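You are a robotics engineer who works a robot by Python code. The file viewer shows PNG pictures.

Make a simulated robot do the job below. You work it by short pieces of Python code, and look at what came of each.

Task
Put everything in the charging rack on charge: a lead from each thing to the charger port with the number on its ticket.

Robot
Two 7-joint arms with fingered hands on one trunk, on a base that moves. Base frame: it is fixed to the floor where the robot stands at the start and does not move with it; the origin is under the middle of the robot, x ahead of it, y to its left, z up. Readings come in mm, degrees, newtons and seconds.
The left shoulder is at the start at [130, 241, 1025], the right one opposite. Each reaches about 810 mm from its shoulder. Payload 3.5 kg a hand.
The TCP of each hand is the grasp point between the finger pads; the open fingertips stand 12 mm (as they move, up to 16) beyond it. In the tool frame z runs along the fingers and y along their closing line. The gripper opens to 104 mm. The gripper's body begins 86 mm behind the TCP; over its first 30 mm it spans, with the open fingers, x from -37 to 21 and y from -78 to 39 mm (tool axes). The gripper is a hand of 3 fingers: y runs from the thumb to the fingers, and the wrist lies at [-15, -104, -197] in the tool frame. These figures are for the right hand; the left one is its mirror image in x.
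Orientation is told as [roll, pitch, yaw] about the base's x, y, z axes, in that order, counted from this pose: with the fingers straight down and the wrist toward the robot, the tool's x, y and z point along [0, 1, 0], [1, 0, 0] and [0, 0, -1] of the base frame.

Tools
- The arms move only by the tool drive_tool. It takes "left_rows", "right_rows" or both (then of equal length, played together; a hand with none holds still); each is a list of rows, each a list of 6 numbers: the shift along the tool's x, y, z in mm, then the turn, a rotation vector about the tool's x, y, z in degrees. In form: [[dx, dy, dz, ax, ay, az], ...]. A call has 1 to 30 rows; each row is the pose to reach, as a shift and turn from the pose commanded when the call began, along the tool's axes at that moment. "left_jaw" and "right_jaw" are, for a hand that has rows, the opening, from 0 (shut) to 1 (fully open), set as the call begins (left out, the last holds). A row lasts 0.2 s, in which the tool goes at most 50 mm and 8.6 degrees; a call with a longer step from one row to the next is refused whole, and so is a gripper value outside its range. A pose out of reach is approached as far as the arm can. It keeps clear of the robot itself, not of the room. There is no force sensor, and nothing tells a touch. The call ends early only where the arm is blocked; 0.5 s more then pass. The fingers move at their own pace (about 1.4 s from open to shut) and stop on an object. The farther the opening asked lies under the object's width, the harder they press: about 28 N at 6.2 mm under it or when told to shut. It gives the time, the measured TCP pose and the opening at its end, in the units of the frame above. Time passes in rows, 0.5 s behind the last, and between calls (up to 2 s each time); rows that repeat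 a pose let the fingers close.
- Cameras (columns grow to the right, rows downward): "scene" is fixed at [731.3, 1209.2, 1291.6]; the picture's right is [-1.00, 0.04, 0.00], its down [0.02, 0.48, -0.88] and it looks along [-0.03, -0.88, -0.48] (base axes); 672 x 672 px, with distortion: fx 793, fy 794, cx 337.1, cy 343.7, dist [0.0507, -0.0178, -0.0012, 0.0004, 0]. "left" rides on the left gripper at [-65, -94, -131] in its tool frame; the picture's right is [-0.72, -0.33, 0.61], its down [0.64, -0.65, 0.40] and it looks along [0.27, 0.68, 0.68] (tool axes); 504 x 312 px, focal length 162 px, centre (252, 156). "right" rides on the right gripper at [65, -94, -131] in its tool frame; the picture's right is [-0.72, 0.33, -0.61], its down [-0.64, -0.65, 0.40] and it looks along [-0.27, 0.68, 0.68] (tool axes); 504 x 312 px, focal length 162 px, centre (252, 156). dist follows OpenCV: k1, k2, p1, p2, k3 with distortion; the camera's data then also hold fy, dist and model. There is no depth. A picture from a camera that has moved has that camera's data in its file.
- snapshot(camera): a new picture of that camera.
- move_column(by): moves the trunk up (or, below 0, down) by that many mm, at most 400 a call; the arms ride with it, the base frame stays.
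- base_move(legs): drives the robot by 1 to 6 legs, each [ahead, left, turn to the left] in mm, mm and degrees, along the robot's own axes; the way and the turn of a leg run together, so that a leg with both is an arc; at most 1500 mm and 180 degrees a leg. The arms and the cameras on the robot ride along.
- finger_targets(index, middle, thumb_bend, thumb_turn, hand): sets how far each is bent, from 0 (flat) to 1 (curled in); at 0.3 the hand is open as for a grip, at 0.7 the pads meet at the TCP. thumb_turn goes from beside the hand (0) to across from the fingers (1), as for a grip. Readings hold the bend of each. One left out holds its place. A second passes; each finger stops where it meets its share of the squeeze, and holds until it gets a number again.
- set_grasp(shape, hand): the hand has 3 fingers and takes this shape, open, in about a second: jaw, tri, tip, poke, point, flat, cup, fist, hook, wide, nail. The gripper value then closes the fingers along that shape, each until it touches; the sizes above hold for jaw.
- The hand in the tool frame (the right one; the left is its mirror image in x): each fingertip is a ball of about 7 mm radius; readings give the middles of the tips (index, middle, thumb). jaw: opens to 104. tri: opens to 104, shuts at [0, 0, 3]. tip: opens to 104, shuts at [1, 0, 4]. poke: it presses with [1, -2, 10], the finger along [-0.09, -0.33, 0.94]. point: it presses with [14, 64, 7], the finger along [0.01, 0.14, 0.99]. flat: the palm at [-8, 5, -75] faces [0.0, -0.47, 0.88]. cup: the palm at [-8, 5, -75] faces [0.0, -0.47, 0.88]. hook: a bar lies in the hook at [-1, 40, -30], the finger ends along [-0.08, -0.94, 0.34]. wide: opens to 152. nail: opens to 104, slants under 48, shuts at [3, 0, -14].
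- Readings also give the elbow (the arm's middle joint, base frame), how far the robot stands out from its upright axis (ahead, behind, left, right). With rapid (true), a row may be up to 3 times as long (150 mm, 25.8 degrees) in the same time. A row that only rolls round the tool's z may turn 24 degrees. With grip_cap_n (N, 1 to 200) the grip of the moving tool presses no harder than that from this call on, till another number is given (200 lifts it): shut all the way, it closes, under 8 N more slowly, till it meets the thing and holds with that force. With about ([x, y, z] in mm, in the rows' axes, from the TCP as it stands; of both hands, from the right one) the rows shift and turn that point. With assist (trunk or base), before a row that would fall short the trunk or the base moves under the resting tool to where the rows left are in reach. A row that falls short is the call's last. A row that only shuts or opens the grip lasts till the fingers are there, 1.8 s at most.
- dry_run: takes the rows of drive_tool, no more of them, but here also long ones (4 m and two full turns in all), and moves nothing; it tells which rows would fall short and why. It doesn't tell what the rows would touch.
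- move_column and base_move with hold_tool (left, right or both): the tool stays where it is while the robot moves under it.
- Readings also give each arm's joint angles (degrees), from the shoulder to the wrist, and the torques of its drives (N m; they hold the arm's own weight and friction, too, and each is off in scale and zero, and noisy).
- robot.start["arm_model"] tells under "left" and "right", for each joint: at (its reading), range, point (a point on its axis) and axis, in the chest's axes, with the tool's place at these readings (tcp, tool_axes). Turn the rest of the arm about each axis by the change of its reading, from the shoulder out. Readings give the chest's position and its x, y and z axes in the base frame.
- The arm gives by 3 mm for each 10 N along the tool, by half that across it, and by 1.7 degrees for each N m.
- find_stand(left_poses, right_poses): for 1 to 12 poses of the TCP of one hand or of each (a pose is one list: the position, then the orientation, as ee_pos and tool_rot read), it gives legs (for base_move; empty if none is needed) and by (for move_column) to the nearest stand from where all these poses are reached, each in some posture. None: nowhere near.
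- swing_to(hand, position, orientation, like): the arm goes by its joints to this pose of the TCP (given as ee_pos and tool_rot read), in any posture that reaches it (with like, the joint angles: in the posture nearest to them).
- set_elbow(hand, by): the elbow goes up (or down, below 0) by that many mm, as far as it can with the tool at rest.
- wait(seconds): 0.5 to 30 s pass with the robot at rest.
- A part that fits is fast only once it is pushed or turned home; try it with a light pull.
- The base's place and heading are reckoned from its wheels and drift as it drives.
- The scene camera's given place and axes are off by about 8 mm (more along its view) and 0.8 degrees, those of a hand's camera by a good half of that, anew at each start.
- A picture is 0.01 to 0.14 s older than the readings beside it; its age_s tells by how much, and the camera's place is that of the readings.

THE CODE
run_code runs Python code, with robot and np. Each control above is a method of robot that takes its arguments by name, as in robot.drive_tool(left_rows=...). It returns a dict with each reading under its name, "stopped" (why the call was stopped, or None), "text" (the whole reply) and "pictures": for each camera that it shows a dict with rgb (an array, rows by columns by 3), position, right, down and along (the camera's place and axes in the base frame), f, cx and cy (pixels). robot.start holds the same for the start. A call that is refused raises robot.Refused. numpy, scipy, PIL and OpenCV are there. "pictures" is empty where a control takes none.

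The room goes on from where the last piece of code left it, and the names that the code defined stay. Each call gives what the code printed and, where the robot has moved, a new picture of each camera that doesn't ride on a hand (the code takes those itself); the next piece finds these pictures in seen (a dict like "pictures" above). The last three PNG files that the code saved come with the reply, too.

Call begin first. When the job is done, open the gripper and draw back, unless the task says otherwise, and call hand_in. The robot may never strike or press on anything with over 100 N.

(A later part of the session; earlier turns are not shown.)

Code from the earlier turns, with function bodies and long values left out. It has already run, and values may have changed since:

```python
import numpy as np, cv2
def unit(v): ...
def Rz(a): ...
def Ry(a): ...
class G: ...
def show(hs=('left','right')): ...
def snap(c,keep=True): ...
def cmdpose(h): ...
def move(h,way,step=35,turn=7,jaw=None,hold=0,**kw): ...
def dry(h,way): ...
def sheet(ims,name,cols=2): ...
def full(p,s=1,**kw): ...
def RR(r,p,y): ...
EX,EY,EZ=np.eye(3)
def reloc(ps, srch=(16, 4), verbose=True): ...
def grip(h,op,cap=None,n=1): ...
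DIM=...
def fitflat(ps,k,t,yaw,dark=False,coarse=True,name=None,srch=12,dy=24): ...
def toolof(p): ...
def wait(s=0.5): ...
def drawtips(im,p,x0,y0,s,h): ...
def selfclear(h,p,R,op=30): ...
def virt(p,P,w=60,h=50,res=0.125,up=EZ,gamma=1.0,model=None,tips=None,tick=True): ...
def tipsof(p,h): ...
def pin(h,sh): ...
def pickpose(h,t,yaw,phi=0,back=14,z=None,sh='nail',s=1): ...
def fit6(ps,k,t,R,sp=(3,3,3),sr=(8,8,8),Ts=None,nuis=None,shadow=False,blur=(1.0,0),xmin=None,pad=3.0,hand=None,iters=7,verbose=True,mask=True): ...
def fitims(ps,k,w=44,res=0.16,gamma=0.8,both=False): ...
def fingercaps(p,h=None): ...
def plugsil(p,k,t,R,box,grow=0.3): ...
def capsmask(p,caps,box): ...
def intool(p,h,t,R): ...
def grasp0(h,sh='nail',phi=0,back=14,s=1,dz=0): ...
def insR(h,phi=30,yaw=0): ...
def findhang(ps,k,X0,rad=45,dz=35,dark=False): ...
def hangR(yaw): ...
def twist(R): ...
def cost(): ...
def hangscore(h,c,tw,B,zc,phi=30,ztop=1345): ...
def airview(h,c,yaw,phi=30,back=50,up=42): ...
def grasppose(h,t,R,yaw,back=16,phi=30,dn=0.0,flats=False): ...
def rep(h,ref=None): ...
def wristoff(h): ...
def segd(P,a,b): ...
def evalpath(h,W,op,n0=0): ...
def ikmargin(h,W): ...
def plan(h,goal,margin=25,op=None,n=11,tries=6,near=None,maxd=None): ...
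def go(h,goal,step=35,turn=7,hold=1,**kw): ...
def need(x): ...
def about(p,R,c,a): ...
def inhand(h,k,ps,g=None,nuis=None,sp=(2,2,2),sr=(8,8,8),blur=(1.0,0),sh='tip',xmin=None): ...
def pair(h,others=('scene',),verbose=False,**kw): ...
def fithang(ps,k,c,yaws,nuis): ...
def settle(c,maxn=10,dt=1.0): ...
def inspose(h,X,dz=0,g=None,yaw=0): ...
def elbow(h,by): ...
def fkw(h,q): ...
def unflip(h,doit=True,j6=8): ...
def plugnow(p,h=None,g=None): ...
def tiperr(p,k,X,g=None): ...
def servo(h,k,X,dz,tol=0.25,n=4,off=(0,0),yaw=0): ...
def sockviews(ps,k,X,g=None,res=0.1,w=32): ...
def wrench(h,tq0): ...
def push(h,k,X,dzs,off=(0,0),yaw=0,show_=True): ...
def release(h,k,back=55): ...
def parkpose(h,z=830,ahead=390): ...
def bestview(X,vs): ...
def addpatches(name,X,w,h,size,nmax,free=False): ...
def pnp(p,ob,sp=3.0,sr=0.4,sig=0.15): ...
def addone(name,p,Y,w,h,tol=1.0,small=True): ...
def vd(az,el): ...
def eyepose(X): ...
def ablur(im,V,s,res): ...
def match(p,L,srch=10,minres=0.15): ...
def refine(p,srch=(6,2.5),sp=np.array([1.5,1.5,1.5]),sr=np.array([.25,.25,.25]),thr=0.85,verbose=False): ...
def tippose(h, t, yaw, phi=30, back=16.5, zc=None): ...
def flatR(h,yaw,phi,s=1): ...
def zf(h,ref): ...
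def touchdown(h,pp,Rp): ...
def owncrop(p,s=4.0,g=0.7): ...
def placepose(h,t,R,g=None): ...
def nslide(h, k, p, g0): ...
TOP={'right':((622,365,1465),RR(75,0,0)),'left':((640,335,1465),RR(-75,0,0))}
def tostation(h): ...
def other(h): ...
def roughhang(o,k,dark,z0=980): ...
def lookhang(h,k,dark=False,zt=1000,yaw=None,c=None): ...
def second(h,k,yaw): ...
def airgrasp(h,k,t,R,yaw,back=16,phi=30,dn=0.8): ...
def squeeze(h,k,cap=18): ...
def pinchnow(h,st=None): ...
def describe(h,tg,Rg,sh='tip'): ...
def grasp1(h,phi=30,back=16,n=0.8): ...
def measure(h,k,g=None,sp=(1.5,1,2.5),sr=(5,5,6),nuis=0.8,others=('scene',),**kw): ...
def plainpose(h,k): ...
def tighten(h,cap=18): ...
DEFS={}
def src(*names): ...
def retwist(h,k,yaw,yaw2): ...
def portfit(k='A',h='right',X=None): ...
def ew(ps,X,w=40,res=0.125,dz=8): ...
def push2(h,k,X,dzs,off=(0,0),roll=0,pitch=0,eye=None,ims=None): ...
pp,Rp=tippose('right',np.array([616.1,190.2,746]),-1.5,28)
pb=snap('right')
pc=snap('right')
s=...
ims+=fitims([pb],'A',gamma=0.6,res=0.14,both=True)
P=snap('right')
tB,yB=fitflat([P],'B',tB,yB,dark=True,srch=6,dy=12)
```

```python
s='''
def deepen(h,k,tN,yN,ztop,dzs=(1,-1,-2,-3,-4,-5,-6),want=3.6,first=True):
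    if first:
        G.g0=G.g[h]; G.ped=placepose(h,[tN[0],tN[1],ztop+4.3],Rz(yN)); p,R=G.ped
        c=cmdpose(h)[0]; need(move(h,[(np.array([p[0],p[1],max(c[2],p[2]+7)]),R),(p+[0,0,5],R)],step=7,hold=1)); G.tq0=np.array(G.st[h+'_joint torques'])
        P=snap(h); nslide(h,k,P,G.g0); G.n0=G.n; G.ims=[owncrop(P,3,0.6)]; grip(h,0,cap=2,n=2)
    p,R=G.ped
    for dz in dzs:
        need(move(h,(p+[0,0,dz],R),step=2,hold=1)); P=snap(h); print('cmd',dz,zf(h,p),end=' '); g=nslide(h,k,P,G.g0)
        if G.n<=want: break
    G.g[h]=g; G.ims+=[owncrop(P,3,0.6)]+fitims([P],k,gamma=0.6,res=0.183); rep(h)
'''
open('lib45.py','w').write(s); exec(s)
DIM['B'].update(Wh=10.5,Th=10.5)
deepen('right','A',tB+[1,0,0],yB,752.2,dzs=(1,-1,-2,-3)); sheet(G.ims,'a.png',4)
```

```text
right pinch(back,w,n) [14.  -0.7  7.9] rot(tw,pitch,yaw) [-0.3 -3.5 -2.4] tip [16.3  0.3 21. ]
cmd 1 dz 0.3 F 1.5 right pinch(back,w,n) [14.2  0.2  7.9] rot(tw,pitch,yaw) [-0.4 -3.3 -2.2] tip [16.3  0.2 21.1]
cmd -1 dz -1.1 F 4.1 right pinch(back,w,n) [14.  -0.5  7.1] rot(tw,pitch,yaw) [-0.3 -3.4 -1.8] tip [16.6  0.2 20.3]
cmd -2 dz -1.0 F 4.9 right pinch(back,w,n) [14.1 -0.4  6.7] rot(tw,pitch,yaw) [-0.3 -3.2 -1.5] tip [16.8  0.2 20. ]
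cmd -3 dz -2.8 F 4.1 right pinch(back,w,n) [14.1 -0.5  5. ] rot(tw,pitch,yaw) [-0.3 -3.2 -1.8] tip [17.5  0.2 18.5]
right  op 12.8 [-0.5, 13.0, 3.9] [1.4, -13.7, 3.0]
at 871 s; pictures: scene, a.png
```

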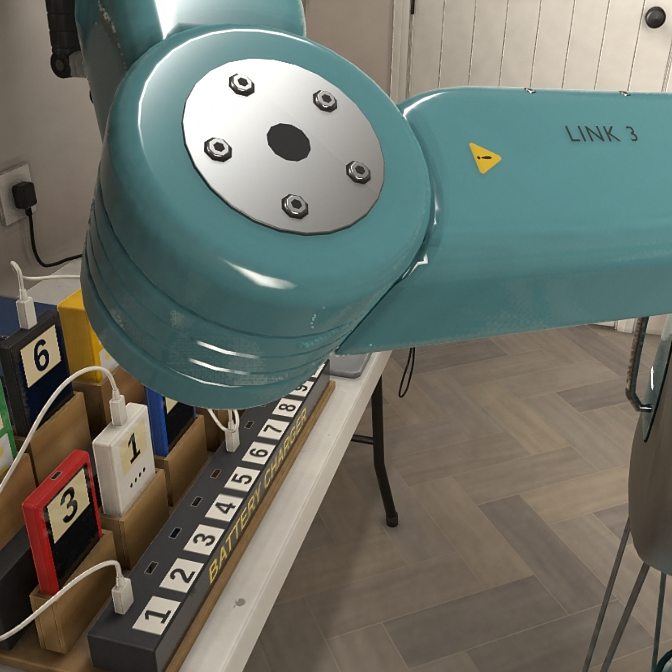

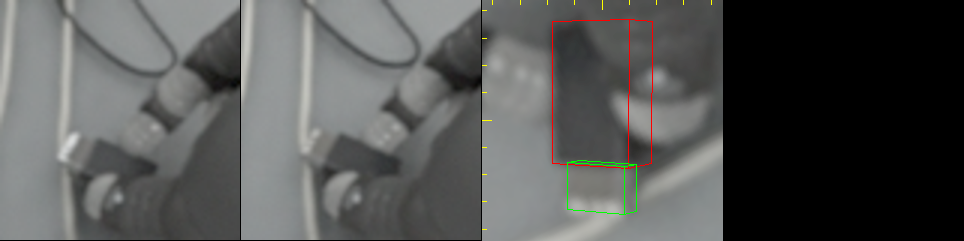

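```python
deepen('right','A',tB,yB,752.2,dzs=(-4,-5,-6),want=3.3,first=False); i1=G.ims[-2:]
p,R=G.ped; grip('right',0,cap=4,n=2); need(move('right',(p+[0,0,12],R),step=4,hold=1))
P=snap('right'); nslide('right','A',P,G.g['right']); tighten('right',16); P=snap('right')
G.g['right']=inhand('right','A',[P],None,sp=(1.5,0.7,2.5),sr=(4,5,5),blur=(1.5,0))
sheet(i1+[owncrop(P,3,0.6)]+fitims([P],'A',gamma=0.6,res=0.183),'a.png',4)
```

```text
cmd -4 dz -3.9 F 4.9 right pinch(back,w,n) [14.1  0.4  5. ] rot(tw,pitch,yaw) [-0.4 -3.1 -1.3] tip [17.5  0.1 18.5]
cmd -5 dz -5.4 F 3.7 right pinch(back,w,n) [14.1  0.3  3.7] rot(tw,pitch,yaw) [-0.4 -3.1 -1.3] tip [18.1  0.1 17.4]
cmd -6 dz -7.1 F 4.7 right pinch(back,w,n) [14.2  0.3  2.4] rot(tw,pitch,yaw) [-0.4 -3.  -1.3] tip [18.7  0.1 16.3]
right  op 14.1 [-0.5, 13.0, 3.9] [1.0, -15.1, 3.1]
right pinch(back,w,n) [14.4  0.1  2.5] rot(tw,pitch,yaw) [-0.5 -3.  -1. ] tip [18.8  0.1 16.4]
right  op 12.9 [1.7, 11.1, 3.9] [1.4, -14.5, 3.6]
fit A dx [ 0.6  0.   0.3 -0.2 -0.6  0.9] sd [0.49 0.64 1.33 3.89 4.5  2.95] [0.105]
right pinch(back,w,n) [14.8  1.2  2.2] rot(tw,pitch,yaw) [-0.6 -3.6 -0.4] tip [19.5 -0.  16.2]
at 877 s; pictures: scene, a.png
```

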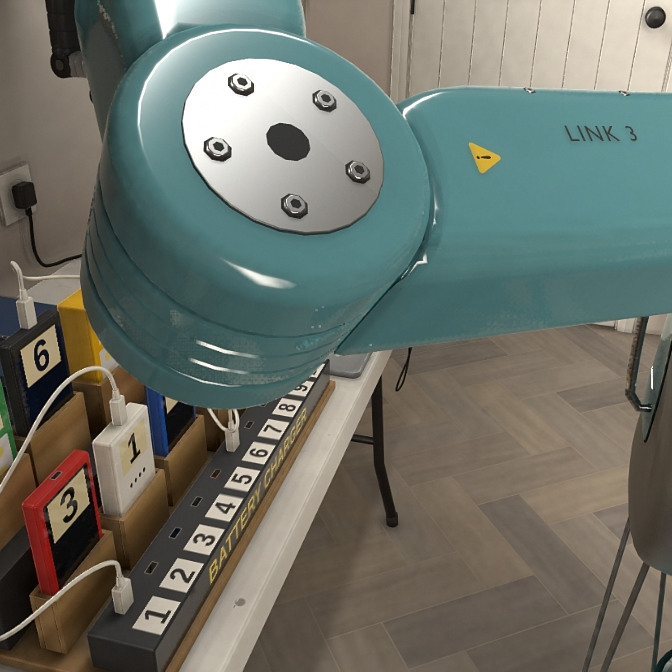

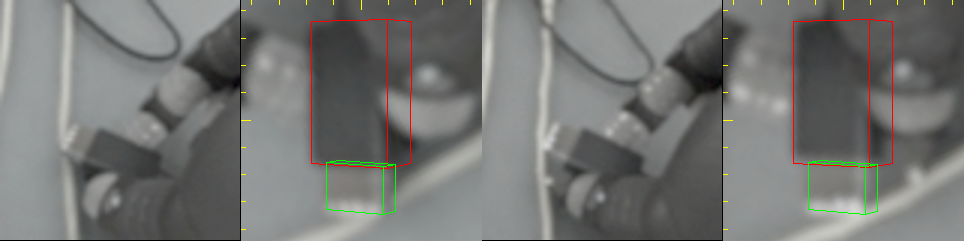

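```python
refA=P
p,R=cmdpose('right'); need(move('right',(p+[0,0,130],R),step=25))
need(go('right',((600,230,1080),Rz(-30)@RR(15,0,0)),step=30)); tostation('right'); show()
need(go('right',((610,230,1320),Rz(-5)@RR(50,0,0)),step=30)); ims=[full(snap('scene'))]
need(go('right',TOP['right'],step=20)); wait(2); rep('right'); reloc([snap('left'),snap('right')])
sheet(ims+[full(snap('right'),1.3)],'a.png',2); show()
```

```text
left [ 519.   707.3 1225. ] rpy [-0.3 -0.1  0.4] open 5.8 q [87, 55, -36, 113, 71, -110, 42]
right [ 601.7  232.8 1124.7] rpy [ 14.8  -0.1 -29.7] open 11.3 q [72, 27, -41, 110, 35, -115, 79]
base [ 53.  400.7   0.4] chest [  93.  401. 1230.] t 894.9
right  op 14.0 [0.8, 11.7, 3.2] [1.5, -13.7, 2.4]
left dx [-0.82 -2.29 -0.31  0.01  0.01  0.13] lm 14/14 med 0.09
right dx [ 0.97 -3.62 -0.1  -0.03  0.    0.37] lm 3/3 med 0.05
left [ 518.   705.  1225.2] rpy [-0.3 -0.2  0.5] open 5.8 q [86, 54, -35, 113, 70, -111, 42]
right [ 621.8  362.3 1465.9] rpy [75.   0.1  0.1] open 14.0 q [96, 14, -21, 78, 68, -77, 78]
base [ 52.9 397.    0.5] chest [  91.  397. 1233.] t 904.1
at 904 s; pictures: scene, a.png
```

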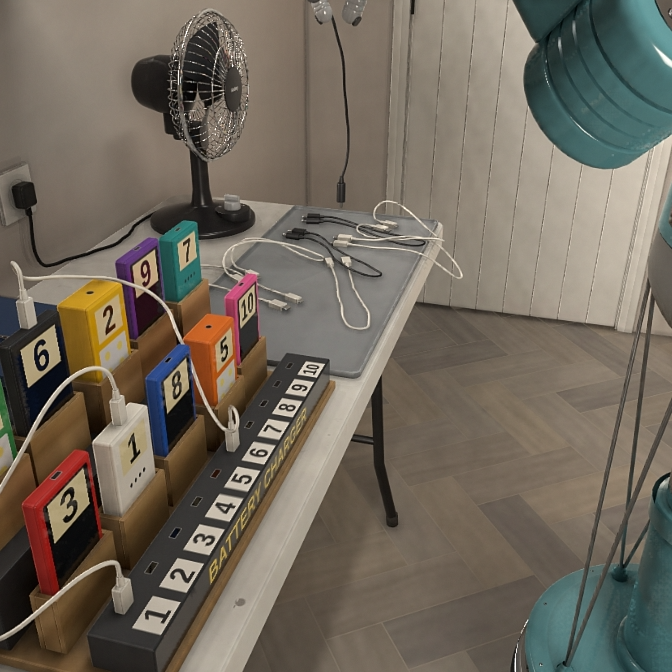

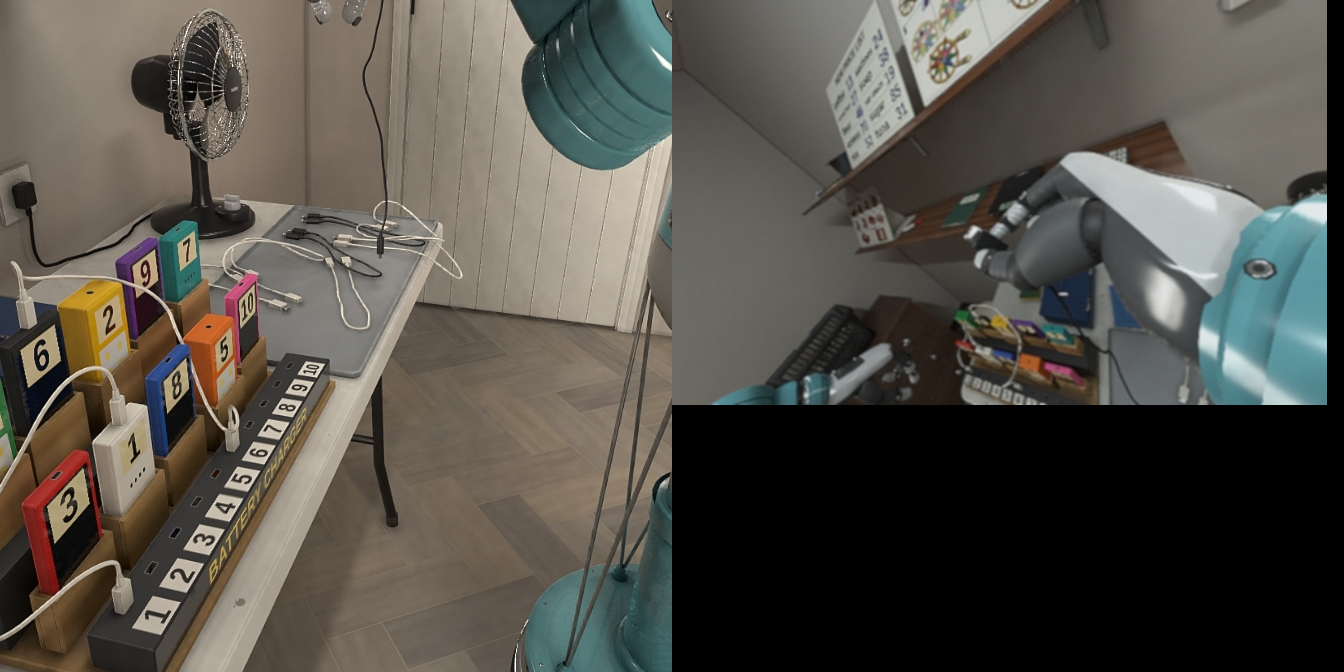

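```python
t,R,tw=lookhang('left','B',dark=True,yaw=10)
sheet([i.resize((330,330)) for i in G.ims],'a.png',4); show()
```

```text
hang [626.8 299.3 934.9] [0.8]
settled after 3
left no landmarks
hang [ 610.4  349.2 1006. ] [0.82 0.59]
[(7.7, 4)]
t [610.  351.  995.3] axis [-0.01  0.02 -1.  ] twist 4.3 sd [0.9 0.6 1.6 9.6 1.  1.7] nuis [-0.1 -1.1]
twist 4
left [ 541.8  327.8 1051.2] rpy [ 60.    0.1 -80. ] open 25.5 q [86, 12, -94, 117, 13, -74, 13]
right [ 621.8  364.5 1518.7] rpy [75.   0.1  0.1] open 11.4 q [106, 12, -21, 66, 69, -79, 75]
base [ 52.9 397.    0.5] chest [  91.  397. 1231.] t 915.3
at 915 s; pictures: scene, a.png
```

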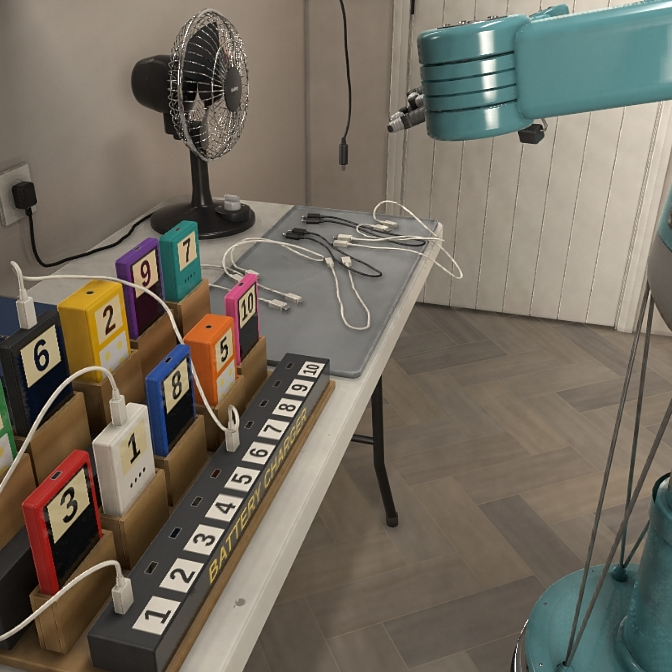

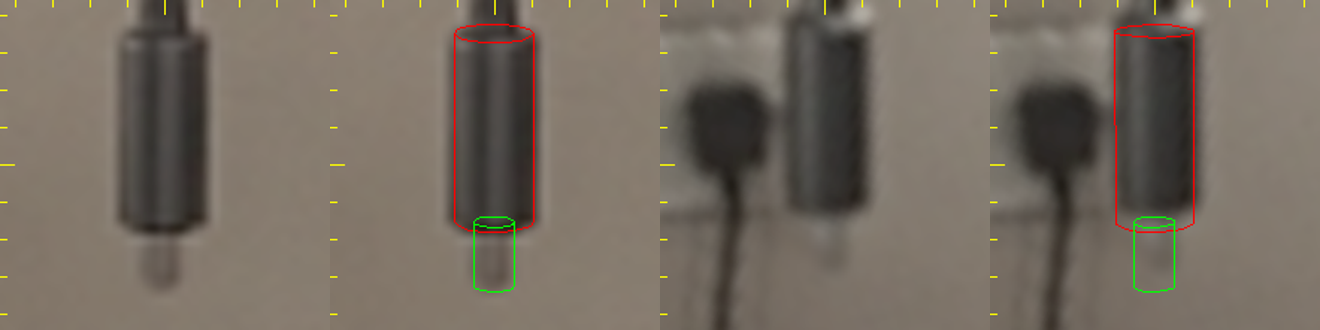

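```python
DIM['B'].update(Wh=11.2,Th=11.2,Ls=8.7)
G.hang=(t+[0,0,1.5],R); t,R=second('left','B',28)
sheet([i.resize((330,330)) for i in G.ims],'a.png',4); show(('left',))
```

```text
fit B dx [ 1.5 -2.3  0.8 -0.1  0.5 -0.   0.5 -0.7  1.5  1.1] sd [0.5  0.44 1.34 6.77 0.85 1.22] [0.041, 0.105, 0.089]
t [609.  353.2 995.4] axis [-0.01  0.02 -1.  ] twist 4
left [ 555.5  321.3 1056.7] rpy [ 60.2   0.1 -62.1] open 25.5 q [85, 0, -92, 105, 12, -92, 18]
base [ 52.9 397.    0.5] chest [  91.  397. 1231.] t 918.0
at 918 s; pictures: scene, a.png
```

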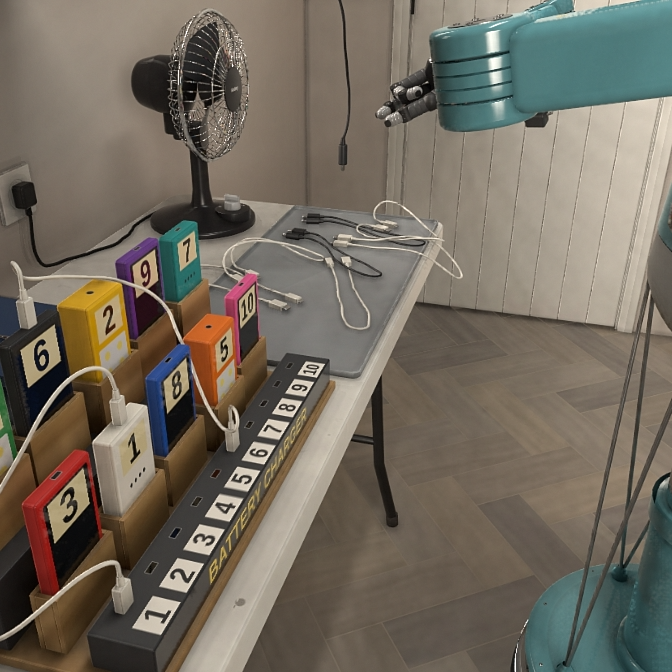

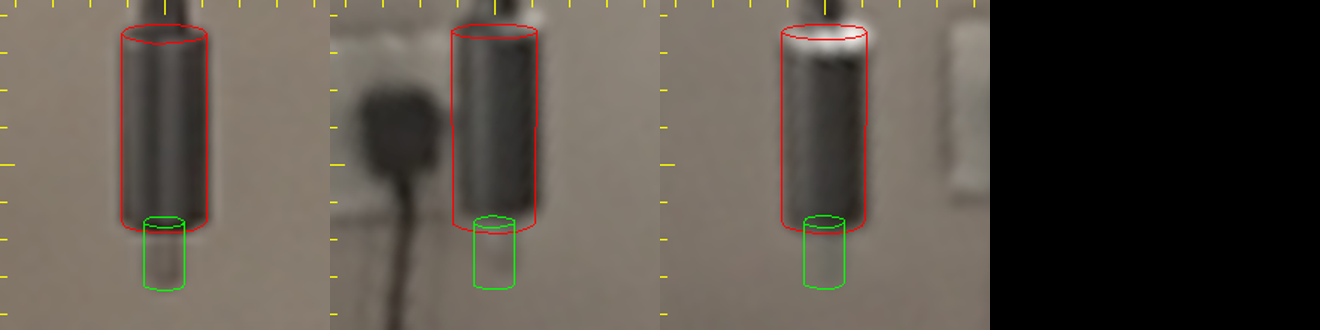

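```python
s='''
def aim(h,k,t,R,yaw,back=16.5,dn=0.6,op=None):
    if k=='B':
        d=R[:,0]; n=-Rz(yaw)@EX; n=unit(n-d*(n@d)); R=np.array([d,np.cross(n,d),n]).T
    pg,Rg,n=grasppose(h,t,R,yaw,back=back,phi=30,dn=dn); way=[(pg+n*42,Rg),(pg,Rg)]
    d=dry(h,way)
    if 'every row' not in d: print(d[:200]); need(False)
    need(move(h,way[:1],step=20)); need(move(h,way[1:],step=12,hold=2)); ps=pair(h)
    g=inhand(h,k,ps,grasp1(h,30,back,dn),nuis=[0,1.2],sp=(2,1.2,2),sr=(0.3 if k=='B' else 4,3,3),blur=(1.5,0)); G.ims=fitims(ps,k,res=0.2); G.aim=(pg,Rg,g)
    return g
def correct(h,k,back=16.5,dn=0.6):
    pg,Rg,g=G.aim; c=g[1].T@(pinchnow(h)-g[0]); e=np.array([-back,0,dn])-c; d=Rg@(g[1]@e); print('shift',d.round(1))
    if np.linalg.norm(d)>0.7: need(move(h,(pg+d,Rg),step=3,hold=2))
    grip(h,0,cap=4,n=8); rep(h); p1=snap(h)
    G.g[h]=inhand(h,k,[p1],grasp1(h,30,back,dn),sp=(2,0.7,3),sr=(0.3 if k=='B' else 6,4,8),blur=(1.5,0)); G.ims+=fitims([p1],k,both=True,res=0.2)
'''
open('lib46.py','w').write(s); exec(s)
g=aim('left','B',t,R,20); sheet([i.resize((330,330)) for i in G.ims]+[owncrop(G.pics[-2])],'a.png',3)
```

```text
fit B dx [ 0.9 -0.  -0.6 -0.  -0.2  0.3  0.2 -0.5] sd [0.52 0.66 0.91 0.3  2.04 1.66] [0.063, 0.115]
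left pinch(back,w,n) [17.4  0.1  1.3] rot(tw,pitch,yaw) [-0.  -0.2  0.3] tip [-21.5  -0.4  17.8]
at 921 s; pictures: scene, a.png
```

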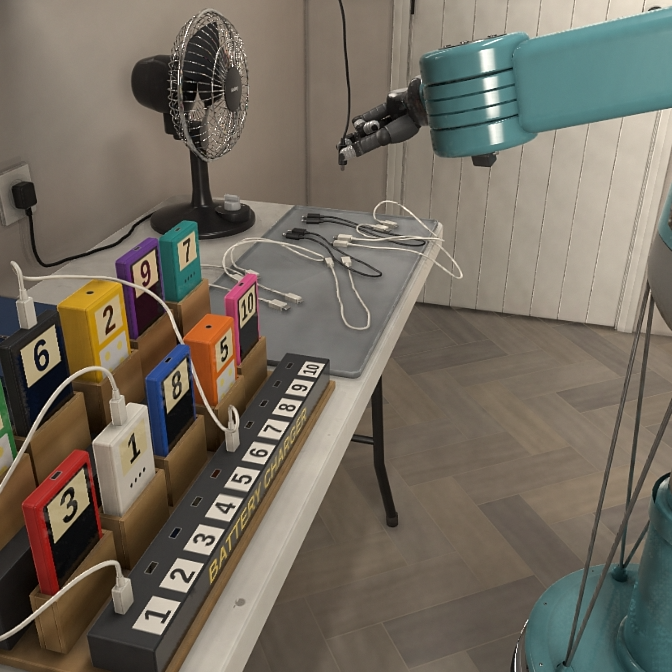

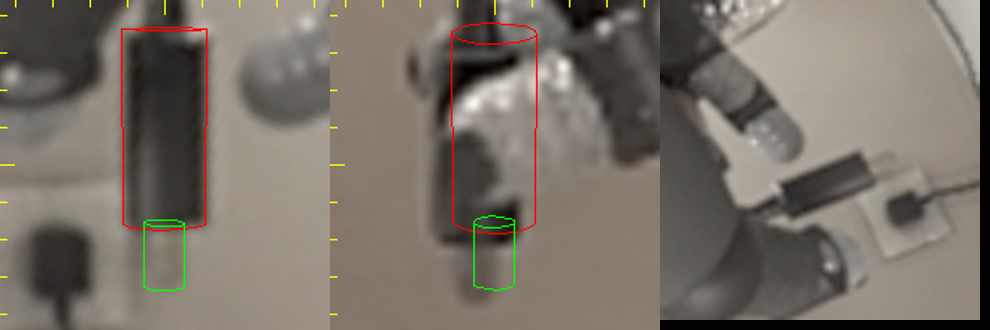

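```python
correct('left','B',back=17,dn=0.3); sheet([i.resize((330,330)) for i in G.ims[-2:]]+[owncrop(G.pics[-1]),virt(snap('scene'),t+[0,0,8],44,44,0.1333,gamma=0.7)],'a.png',4)
```

```text
shift [ 0.9  0.4 -0.4]
left  op 7.8 [-0.8, 9.0, 3.5] [0.0, -12.9, 3.4]
fit B dx [-0.7 -0.2 -2.8  0.   0.1 -2. ] sd [0.58 0.66 1.14 0.3  3.75 4.41] [0.107]
left pinch(back,w,n) [16.3 -0.4  3. ] rot(tw,pitch,yaw) [ 0.   0.1 -2. ] tip [-19.5  -2.1  18.9]
at 924 s; pictures: scene, a.png
```

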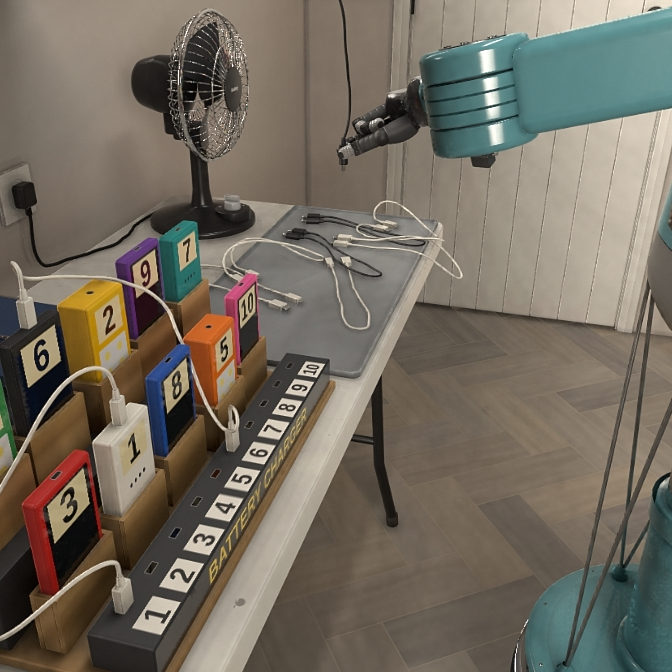

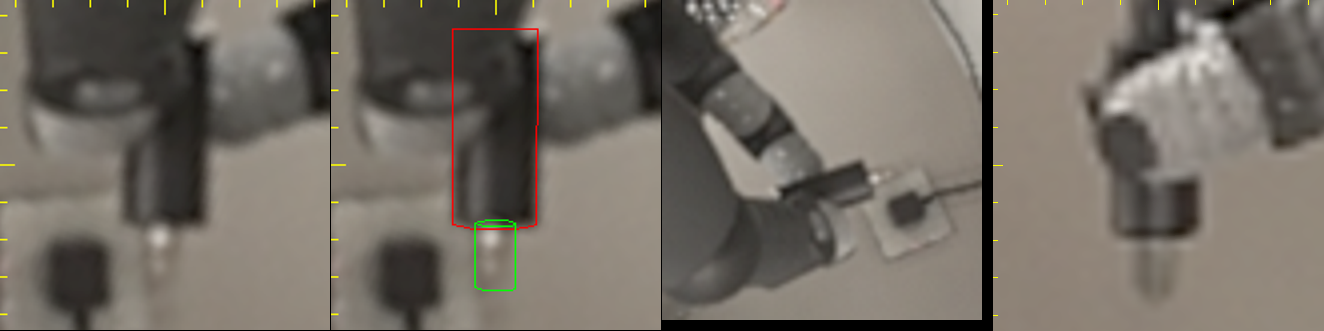

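```python
grip('left',20,cap=200,n=4); p,R_=cmdpose('left'); need(move('left',(p+Rz(20)@[2.7,-0.8,0.5],R_),step=3,hold=3))
grip('left',0,cap=4,n=8); rep('left'); p1=snap('left')
G.g['left']=inhand('left','B',[p1],grasp1('left',30,17,0.5),sp=(2,0.7,3),sr=(0.3,4,8),blur=(1.5,0)); ims=fitims([p1],'B',res=0.1333)+[virt(snap('scene'),t+[0,0,8],44,44,0.1333,gamma=0.7)]
tighten('left',16); p1=snap('left')
G.g['left']=inhand('left','B',[p1],None,sp=(2,0.7,3),sr=(0.3,4,8),blur=(1.5,0)); ims+=fitims([p1],'B',res=0.1333)+[virt(snap('scene'),t+[0,0,8],44,44,0.1333,gamma=0.7)]
sheet(ims,'a.png',4)
```

```text
left  op 4.6 [-0.6, 9.1, 3.4] [0.1, -13.5, 3.2]
fit B dx [ 1.  -0.   0.2  0.   0.8 -3.1] sd [0.59 0.66 1.06 0.3  3.66 3.61] [0.099]
left pinch(back,w,n) [18.  -0.9  0.1] rot(tw,pitch,yaw) [ 0.   0.8 -3.1] tip [-22.4  -2.4  17.4]
left  op 0.0 [-2.1, 2.2, 4.6] [2.4, -6.0, 3.2]
fit B dx [ 1.5 -0.4 -4.4  0.   0.8 -3.1] sd [1.04 0.66 1.29 0.3  3.83 5.18] [0.14]
left pinch(back,w,n) [19.5 -1.3  4.2] rot(tw,pitch,yaw) [ 0.   1.6 -6.2] tip [-21.3  -3.3  22. ]
at 933 s; pictures: scene, a.png
```

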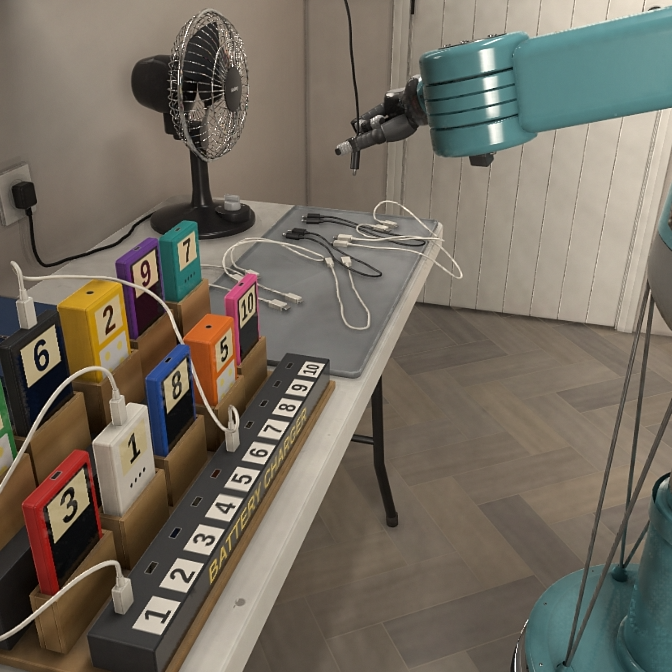

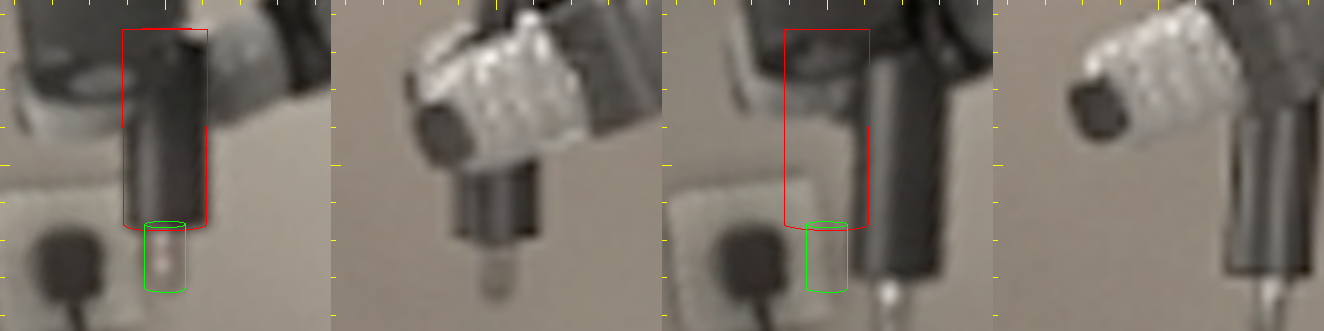

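```python
grip('left',22,cap=200,n=5); wait(3); p,R_=cmdpose('left'); need(move('left',(p+Rz(20)@[-2.0,0,0],R_),step=3,hold=3)); wait(2)
ps=pair('left'); g=inhand('left','B',ps[:1],grasp1('left',30,17,2),sp=(2,1.2,2),sr=(0.3,3,3),blur=(1.5,0)); ims=fitims(ps[:1],'B',res=0.2)
def stage(h,k,caps,n=4,ims=None):
    for c in caps:
        grip(h,0,cap=c,n=n); p1=snap(h); print('cap',c,G.st[h+'_fingertips'][0],G.st[h+'_fingertips'][2],end=' ')
        g=G.g[h]; tg,Rg=fit6([p1],k,g[0],g[1],sp=(1.5,0.5,3),sr=(0.3,4,4),Ts=[toolof(p1)],hand=h,blur=(1.5,0),verbose=False); describe(h,tg,Rg); G.g[h]=(tg,Rg)
        if ims is not None: ims+=fitims([p1],k,res=0.2)+[virt(snap('scene'),t+[0,0,8],44,44,0.2,gamma=0.7)]
grip('left',0,cap=4,n=8); G.g['left']=grasp1('left',30,17,2)
stage('left','B',[4,6,8],ims=ims); sheet(ims,'a.png',7)
```

```text
fit B dx [ 0.1  0.3  0.7  0.   1.7 -2.4] sd [0.8  0.91 1.33 0.3  2.57 2.2 ] [0.107]
left pinch(back,w,n) [17.1 -1.   0.8] rot(tw,pitch,yaw) [ 0.   1.7 -2.4] tip [-21.1  -0.1  17.9]
cap 4 [-1.1, 4.6, 3.8] [1.5, -8.4, 2.7] left pinch(back,w,n) [18.3  0.2  4.6] rot(tw,pitch,yaw) [ 0.  -0.2  0.3] tip [-20.6  -1.7  21.1]
cap 6 [-2.3, 3.7, 3.8] [0.2, -7.1, 4.3] left pinch(back,w,n) [18.8  0.3  6.4] rot(tw,pitch,yaw) [ 0.   0.2 -0.5] tip [-20.   -1.9  23. ]
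cap 8 [-2.3, 3.7, 3.8] [0.1, -6.4, 3.3] left pinch(back,w,n) [18.9  0.4  7.1] rot(tw,pitch,yaw) [ 0.   0.5 -1.3] tip [-19.7  -2.1  23.8]
at 947 s; pictures: scene, a.png
```

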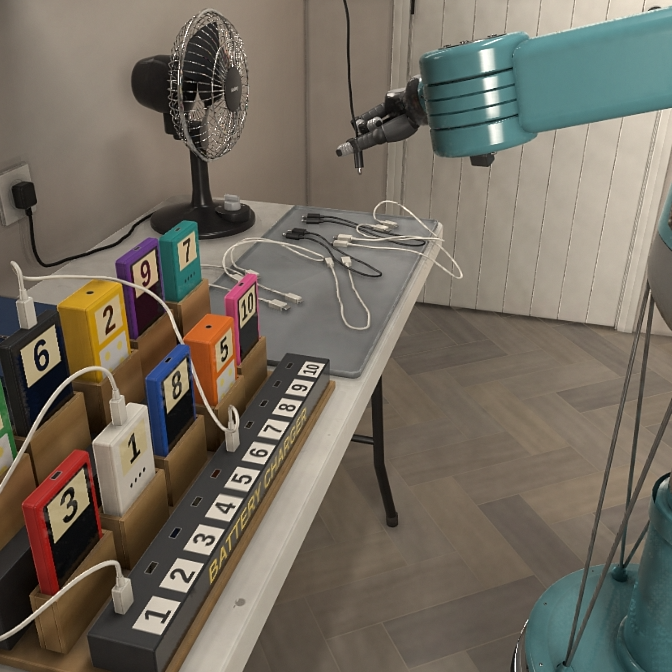

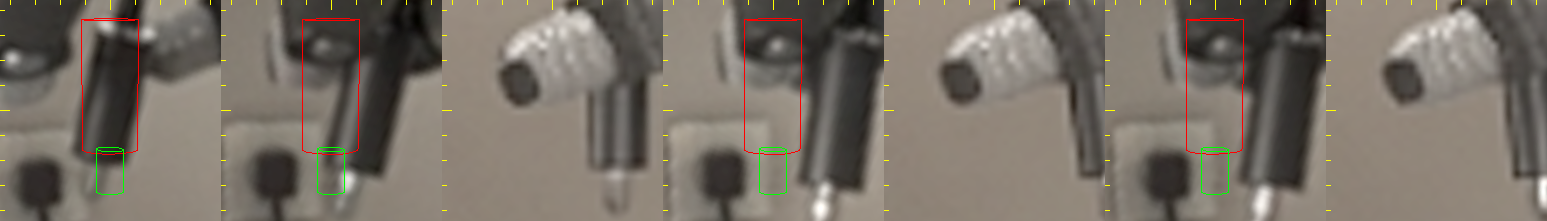

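```python
grip('left',28,cap=200,n=5); p,R_=cmdpose('left'); need(move('left',[(p+Rz(20)@[-35,0,3],R_),(p+Rz(20)@[-70,0,30],R_)],step=10)); wait(2)
t,R,tw=lookhang('left','B',dark=True,yaw=32,c=t+[-8,0,13]); i1=G.ims[1::2]
t,R=second('left','B',-2); i1+=G.ims[-1:]
g=aim('left','B',t,R,24,back=17,dn=2.7); sheet(i1+G.ims,'a.png',5)
```

```text
settled after 3
left dx [ 1.96  0.39 -1.68 -0.03  0.18  0.05] lm 14/15 med 0.13
hang [ 609.   353.2 1005.4] [0.86 0.83]
[(7.1, -1)]
t [611.4 355.5 994.1] axis [ 0.15  0.23 -0.96] twist -0.6 sd [ 0.7  1.   1.5 12.9  2.1  2.7] nuis [ 0.1 -0.4]
twist -1
fit B dx [-1.6  1.2 -0.1 -1.  -0.2 -0.   0.3 -0.9 -0.5 -0.2] sd [0.51 0.9  1.26 7.22 1.3  1.42] [0.093, 0.062, 0.043]
t [611.2 354.  995.3] axis [ 0.15  0.23 -0.96] twist 0
fit B dx [ 0.  -0.5  0.8 -0.   0.2  0.3 -0.5 -0.7] sd [0.56 0.63 0.84 0.3  1.5  1.45] [0.068, 0.106]
left pinch(back,w,n) [17.   0.6  1.9] rot(tw,pitch,yaw) [-0.   0.2  0.3] tip [-20.7  -0.4  18.2]
at 965 s; pictures: scene, a.png
```

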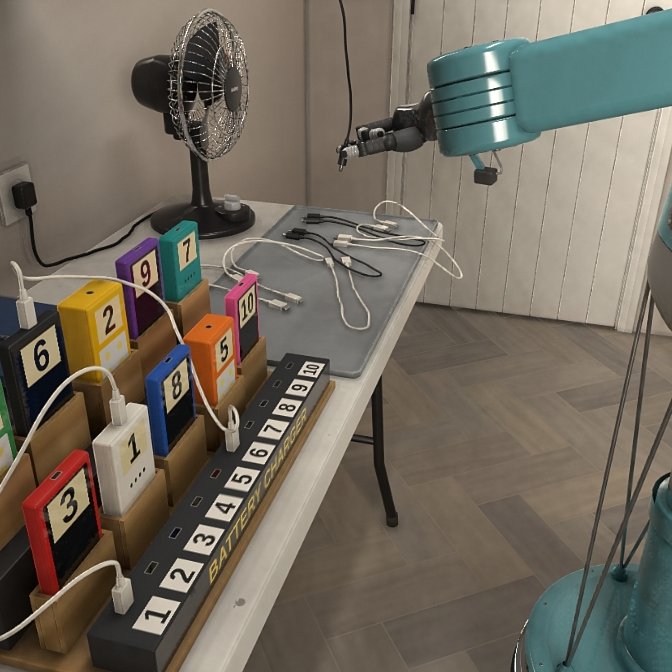

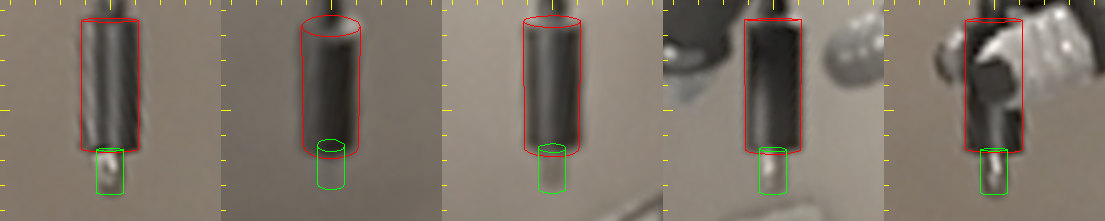

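```python
ims=[]; grip('left',0,cap=4,n=6); G.g['left']=grasp1('left',30,17,2.5)
stage('left','B',[4,4],ims=ims); sheet([i.resize((330,330)) for i in ims],'a.png',4)
```

```text
cap 4 [-0.8, 8.8, 3.7] [0.2, -14.2, 3.1] left pinch(back,w,n) [16.5 -0.2  4. ] rot(tw,pitch,yaw) [ 0.   0.3 -0.8] tip [-19.2  -2.6  19.9]
cap 4 [-0.8, 8.8, 3.7] [0.2, -14.2, 3.1] left pinch(back,w,n) [16.5 -0.4  4.1] rot(tw,pitch,yaw) [ 0.   0.8 -1.5] tip [-19.   -2.7  20.1]
at 969 s; pictures: scene, a.png
```

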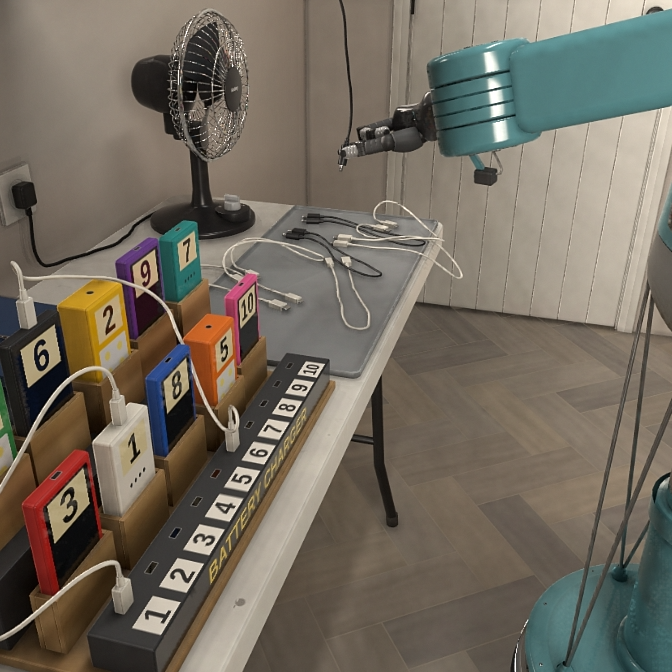

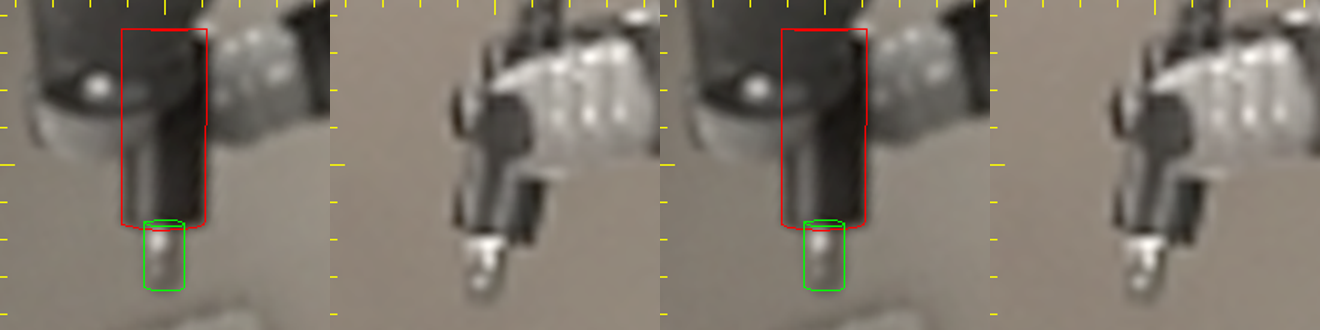

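```python
ims=[]; stage('left','B',[6,8,10,12,12,12],n=5,ims=ims); sheet(ims,'a.png',6)
```

```text
cap 6 [-1.5, 9.3, 4.9] [-1.2, -12.6, 3.2] left pinch(back,w,n) [16.8  0.4  3.3] rot(tw,pitch,yaw) [ 0.   2.  -2.6] tip [-19.3  -2.8  20. ]
cap 8 [-1.0, 7.8, 5.1] [-1.2, -12.6, 3.2] left pinch(back,w,n) [16.6 -0.5  3. ] rot(tw,pitch,yaw) [ 0.   2.  -2.8] tip [-19.4  -2.8  19.7]
cap 10 [-2.0, 8.6, 5.0] [0.0, -13.6, 3.2] left pinch(back,w,n) [16.1 -0.8  3.6] rot(tw,pitch,yaw) [ 0.   2.5 -3.8] tip [-18.5  -3.   20. ]
cap 12 [-1.3, 7.9, 3.7] [0.0, -13.6, 3.2] left pinch(back,w,n) [16.  -1.3  3.7] rot(tw,pitch,yaw) [ 0.   2.7 -4.3] tip [-18.3  -3.   20.1]
cap 12 [-1.3, 7.9, 3.7] [0.0, -13.6, 3.2] left pinch(back,w,n) [15.9 -1.5  3.6] rot(tw,pitch,yaw) [ 0.   3.4 -5. ] tip [-18.1  -3.1  20.3]
cap 12 [-1.3, 7.9, 3.7] [0.0, -13.6, 3.2] left pinch(back,w,n) [16.  -1.6  3.6] rot(tw,pitch,yaw) [ 0.   3.9 -5.4] tip [-18.1  -3.2  20.4]
at 975 s; pictures: scene, a.png
```

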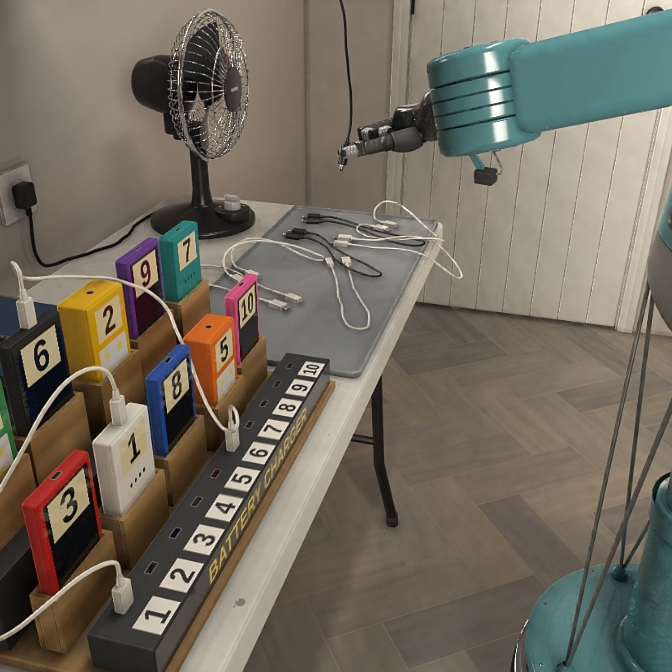

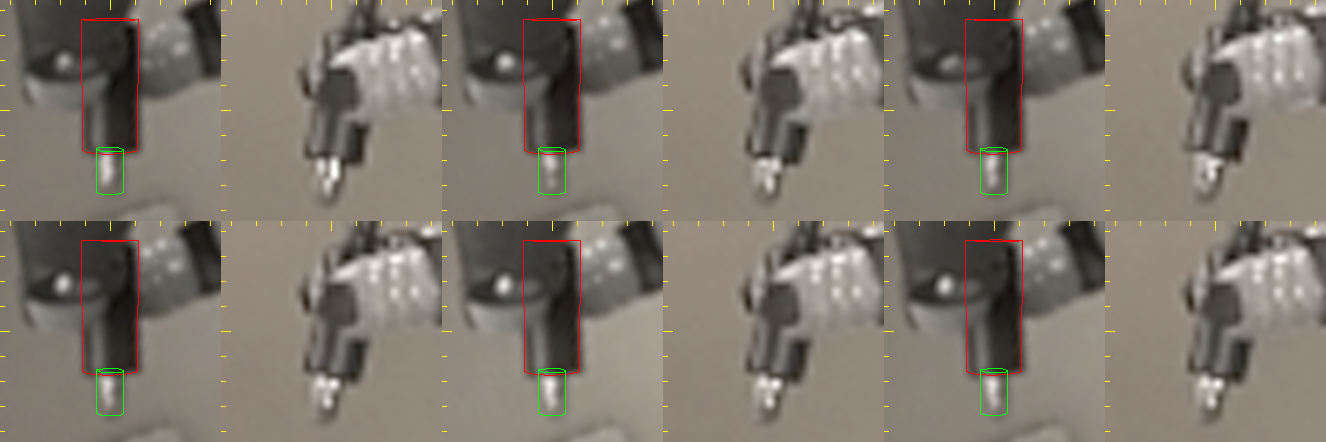

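```python
G.g['left']=grasp1('left',30,16.5,3.4); plainpose('left','B'); G.ims=[]
ps=measure('left','B',sp=(1.5,0.8,2.5),nuis=1.0); refB=ps; rep('left')
sheet([i.resize((330,330)) for i in G.ims],'a.png',4)
```

```text
fit B dx [-0.  -0.3 -0.1  0.   0.9 -2.  -0.3 -0.6] sd [0.5  0.56 0.81 0.3  1.12 3.19] [0.051, 0.108]
left pinch(back,w,n) [16.5 -0.3  3.2] rot(tw,pitch,yaw) [ 0.   0.9 -2. ] tip [-19.5  -3.1  19.4]
left  op 4.9 [-1.3, 7.9, 3.7] [0.0, -13.6, 3.2]
at 977 s; pictures: scene, a.png
```

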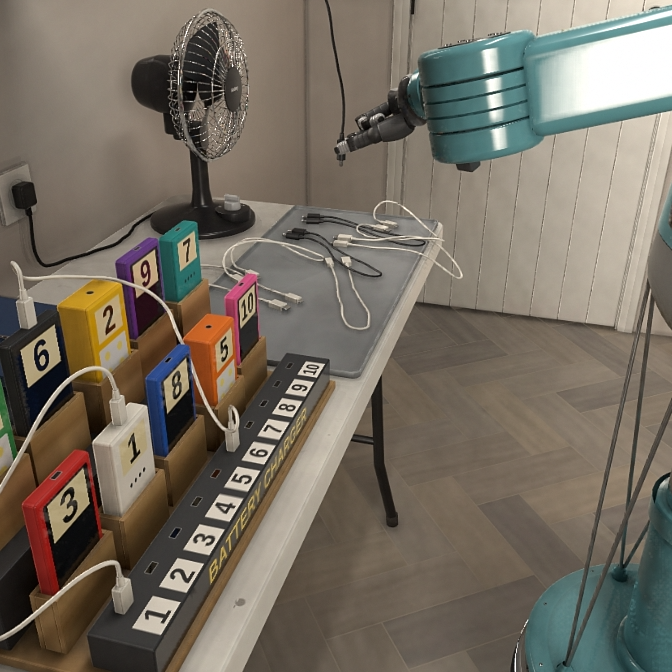

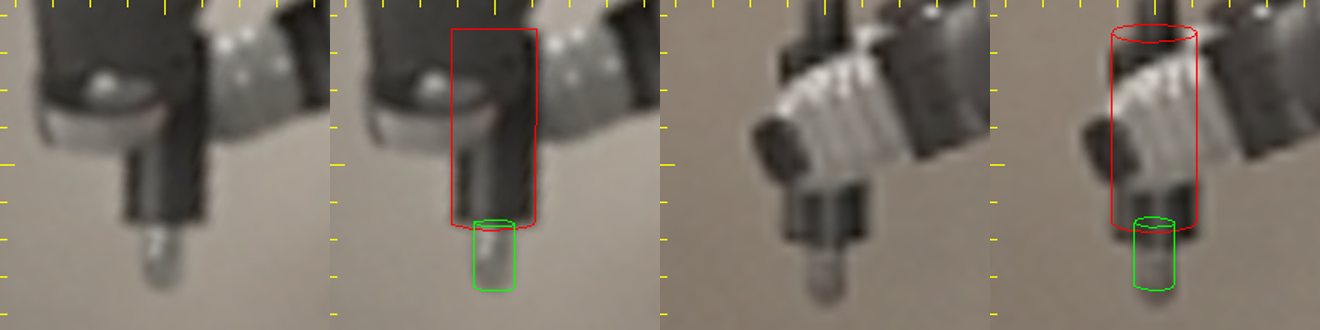

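```python
s='''
def carry():
    need(go('left',((610,450,1120),insR('left',38,0)),step=25))
    need(go('right',((640,300,1420),Rz(10)@RR(58,0,0)),step=25))
    need(go('right',((650,210,1290),Rz(30)@RR(25,0,0)),step=30))
    need(go('left',((590,490,1180),insR('left',42,0)),step=25))
    need(go('right',((610,210,1200),Ry(-25)@flatR('right',150,30)),step=30))
    need(go('right',((590,210,1170),insR('right',40,0)),step=30)); rep('left'); rep('right')
'''
open('lib47.py','w').write(s); exec(s)
carry(); Lp=snap('left'); Rp=snap('right')
sheet([full(Lp,1.3),full(Rp,1.3),owncrop(Lp),owncrop(Rp)],'a.png',2); show()
```

```text
left  op 5.0 [-1.3, 7.9, 3.7] [0.0, -13.6, 3.2]
right  op 11.7 [0.8, 12.5, 4.1] [0.7, -13.7, 3.0]
left [ 591.   490.1 1180.5] rpy [ 48.4  -0.2 -90.1] open 5.0 q [117, 47, -97, 115, 76, -39, -26]
right [ 588.7  211.2 1170.5] rpy [-49.9  -0.1  90. ] open 11.7 q [58, 43, -22, 118, 71, -78, -56]
base [ 52.9 397.    0.5] chest [  91.  397. 1233.] t 993.1
at 993 s; pictures: scene, a.png
```

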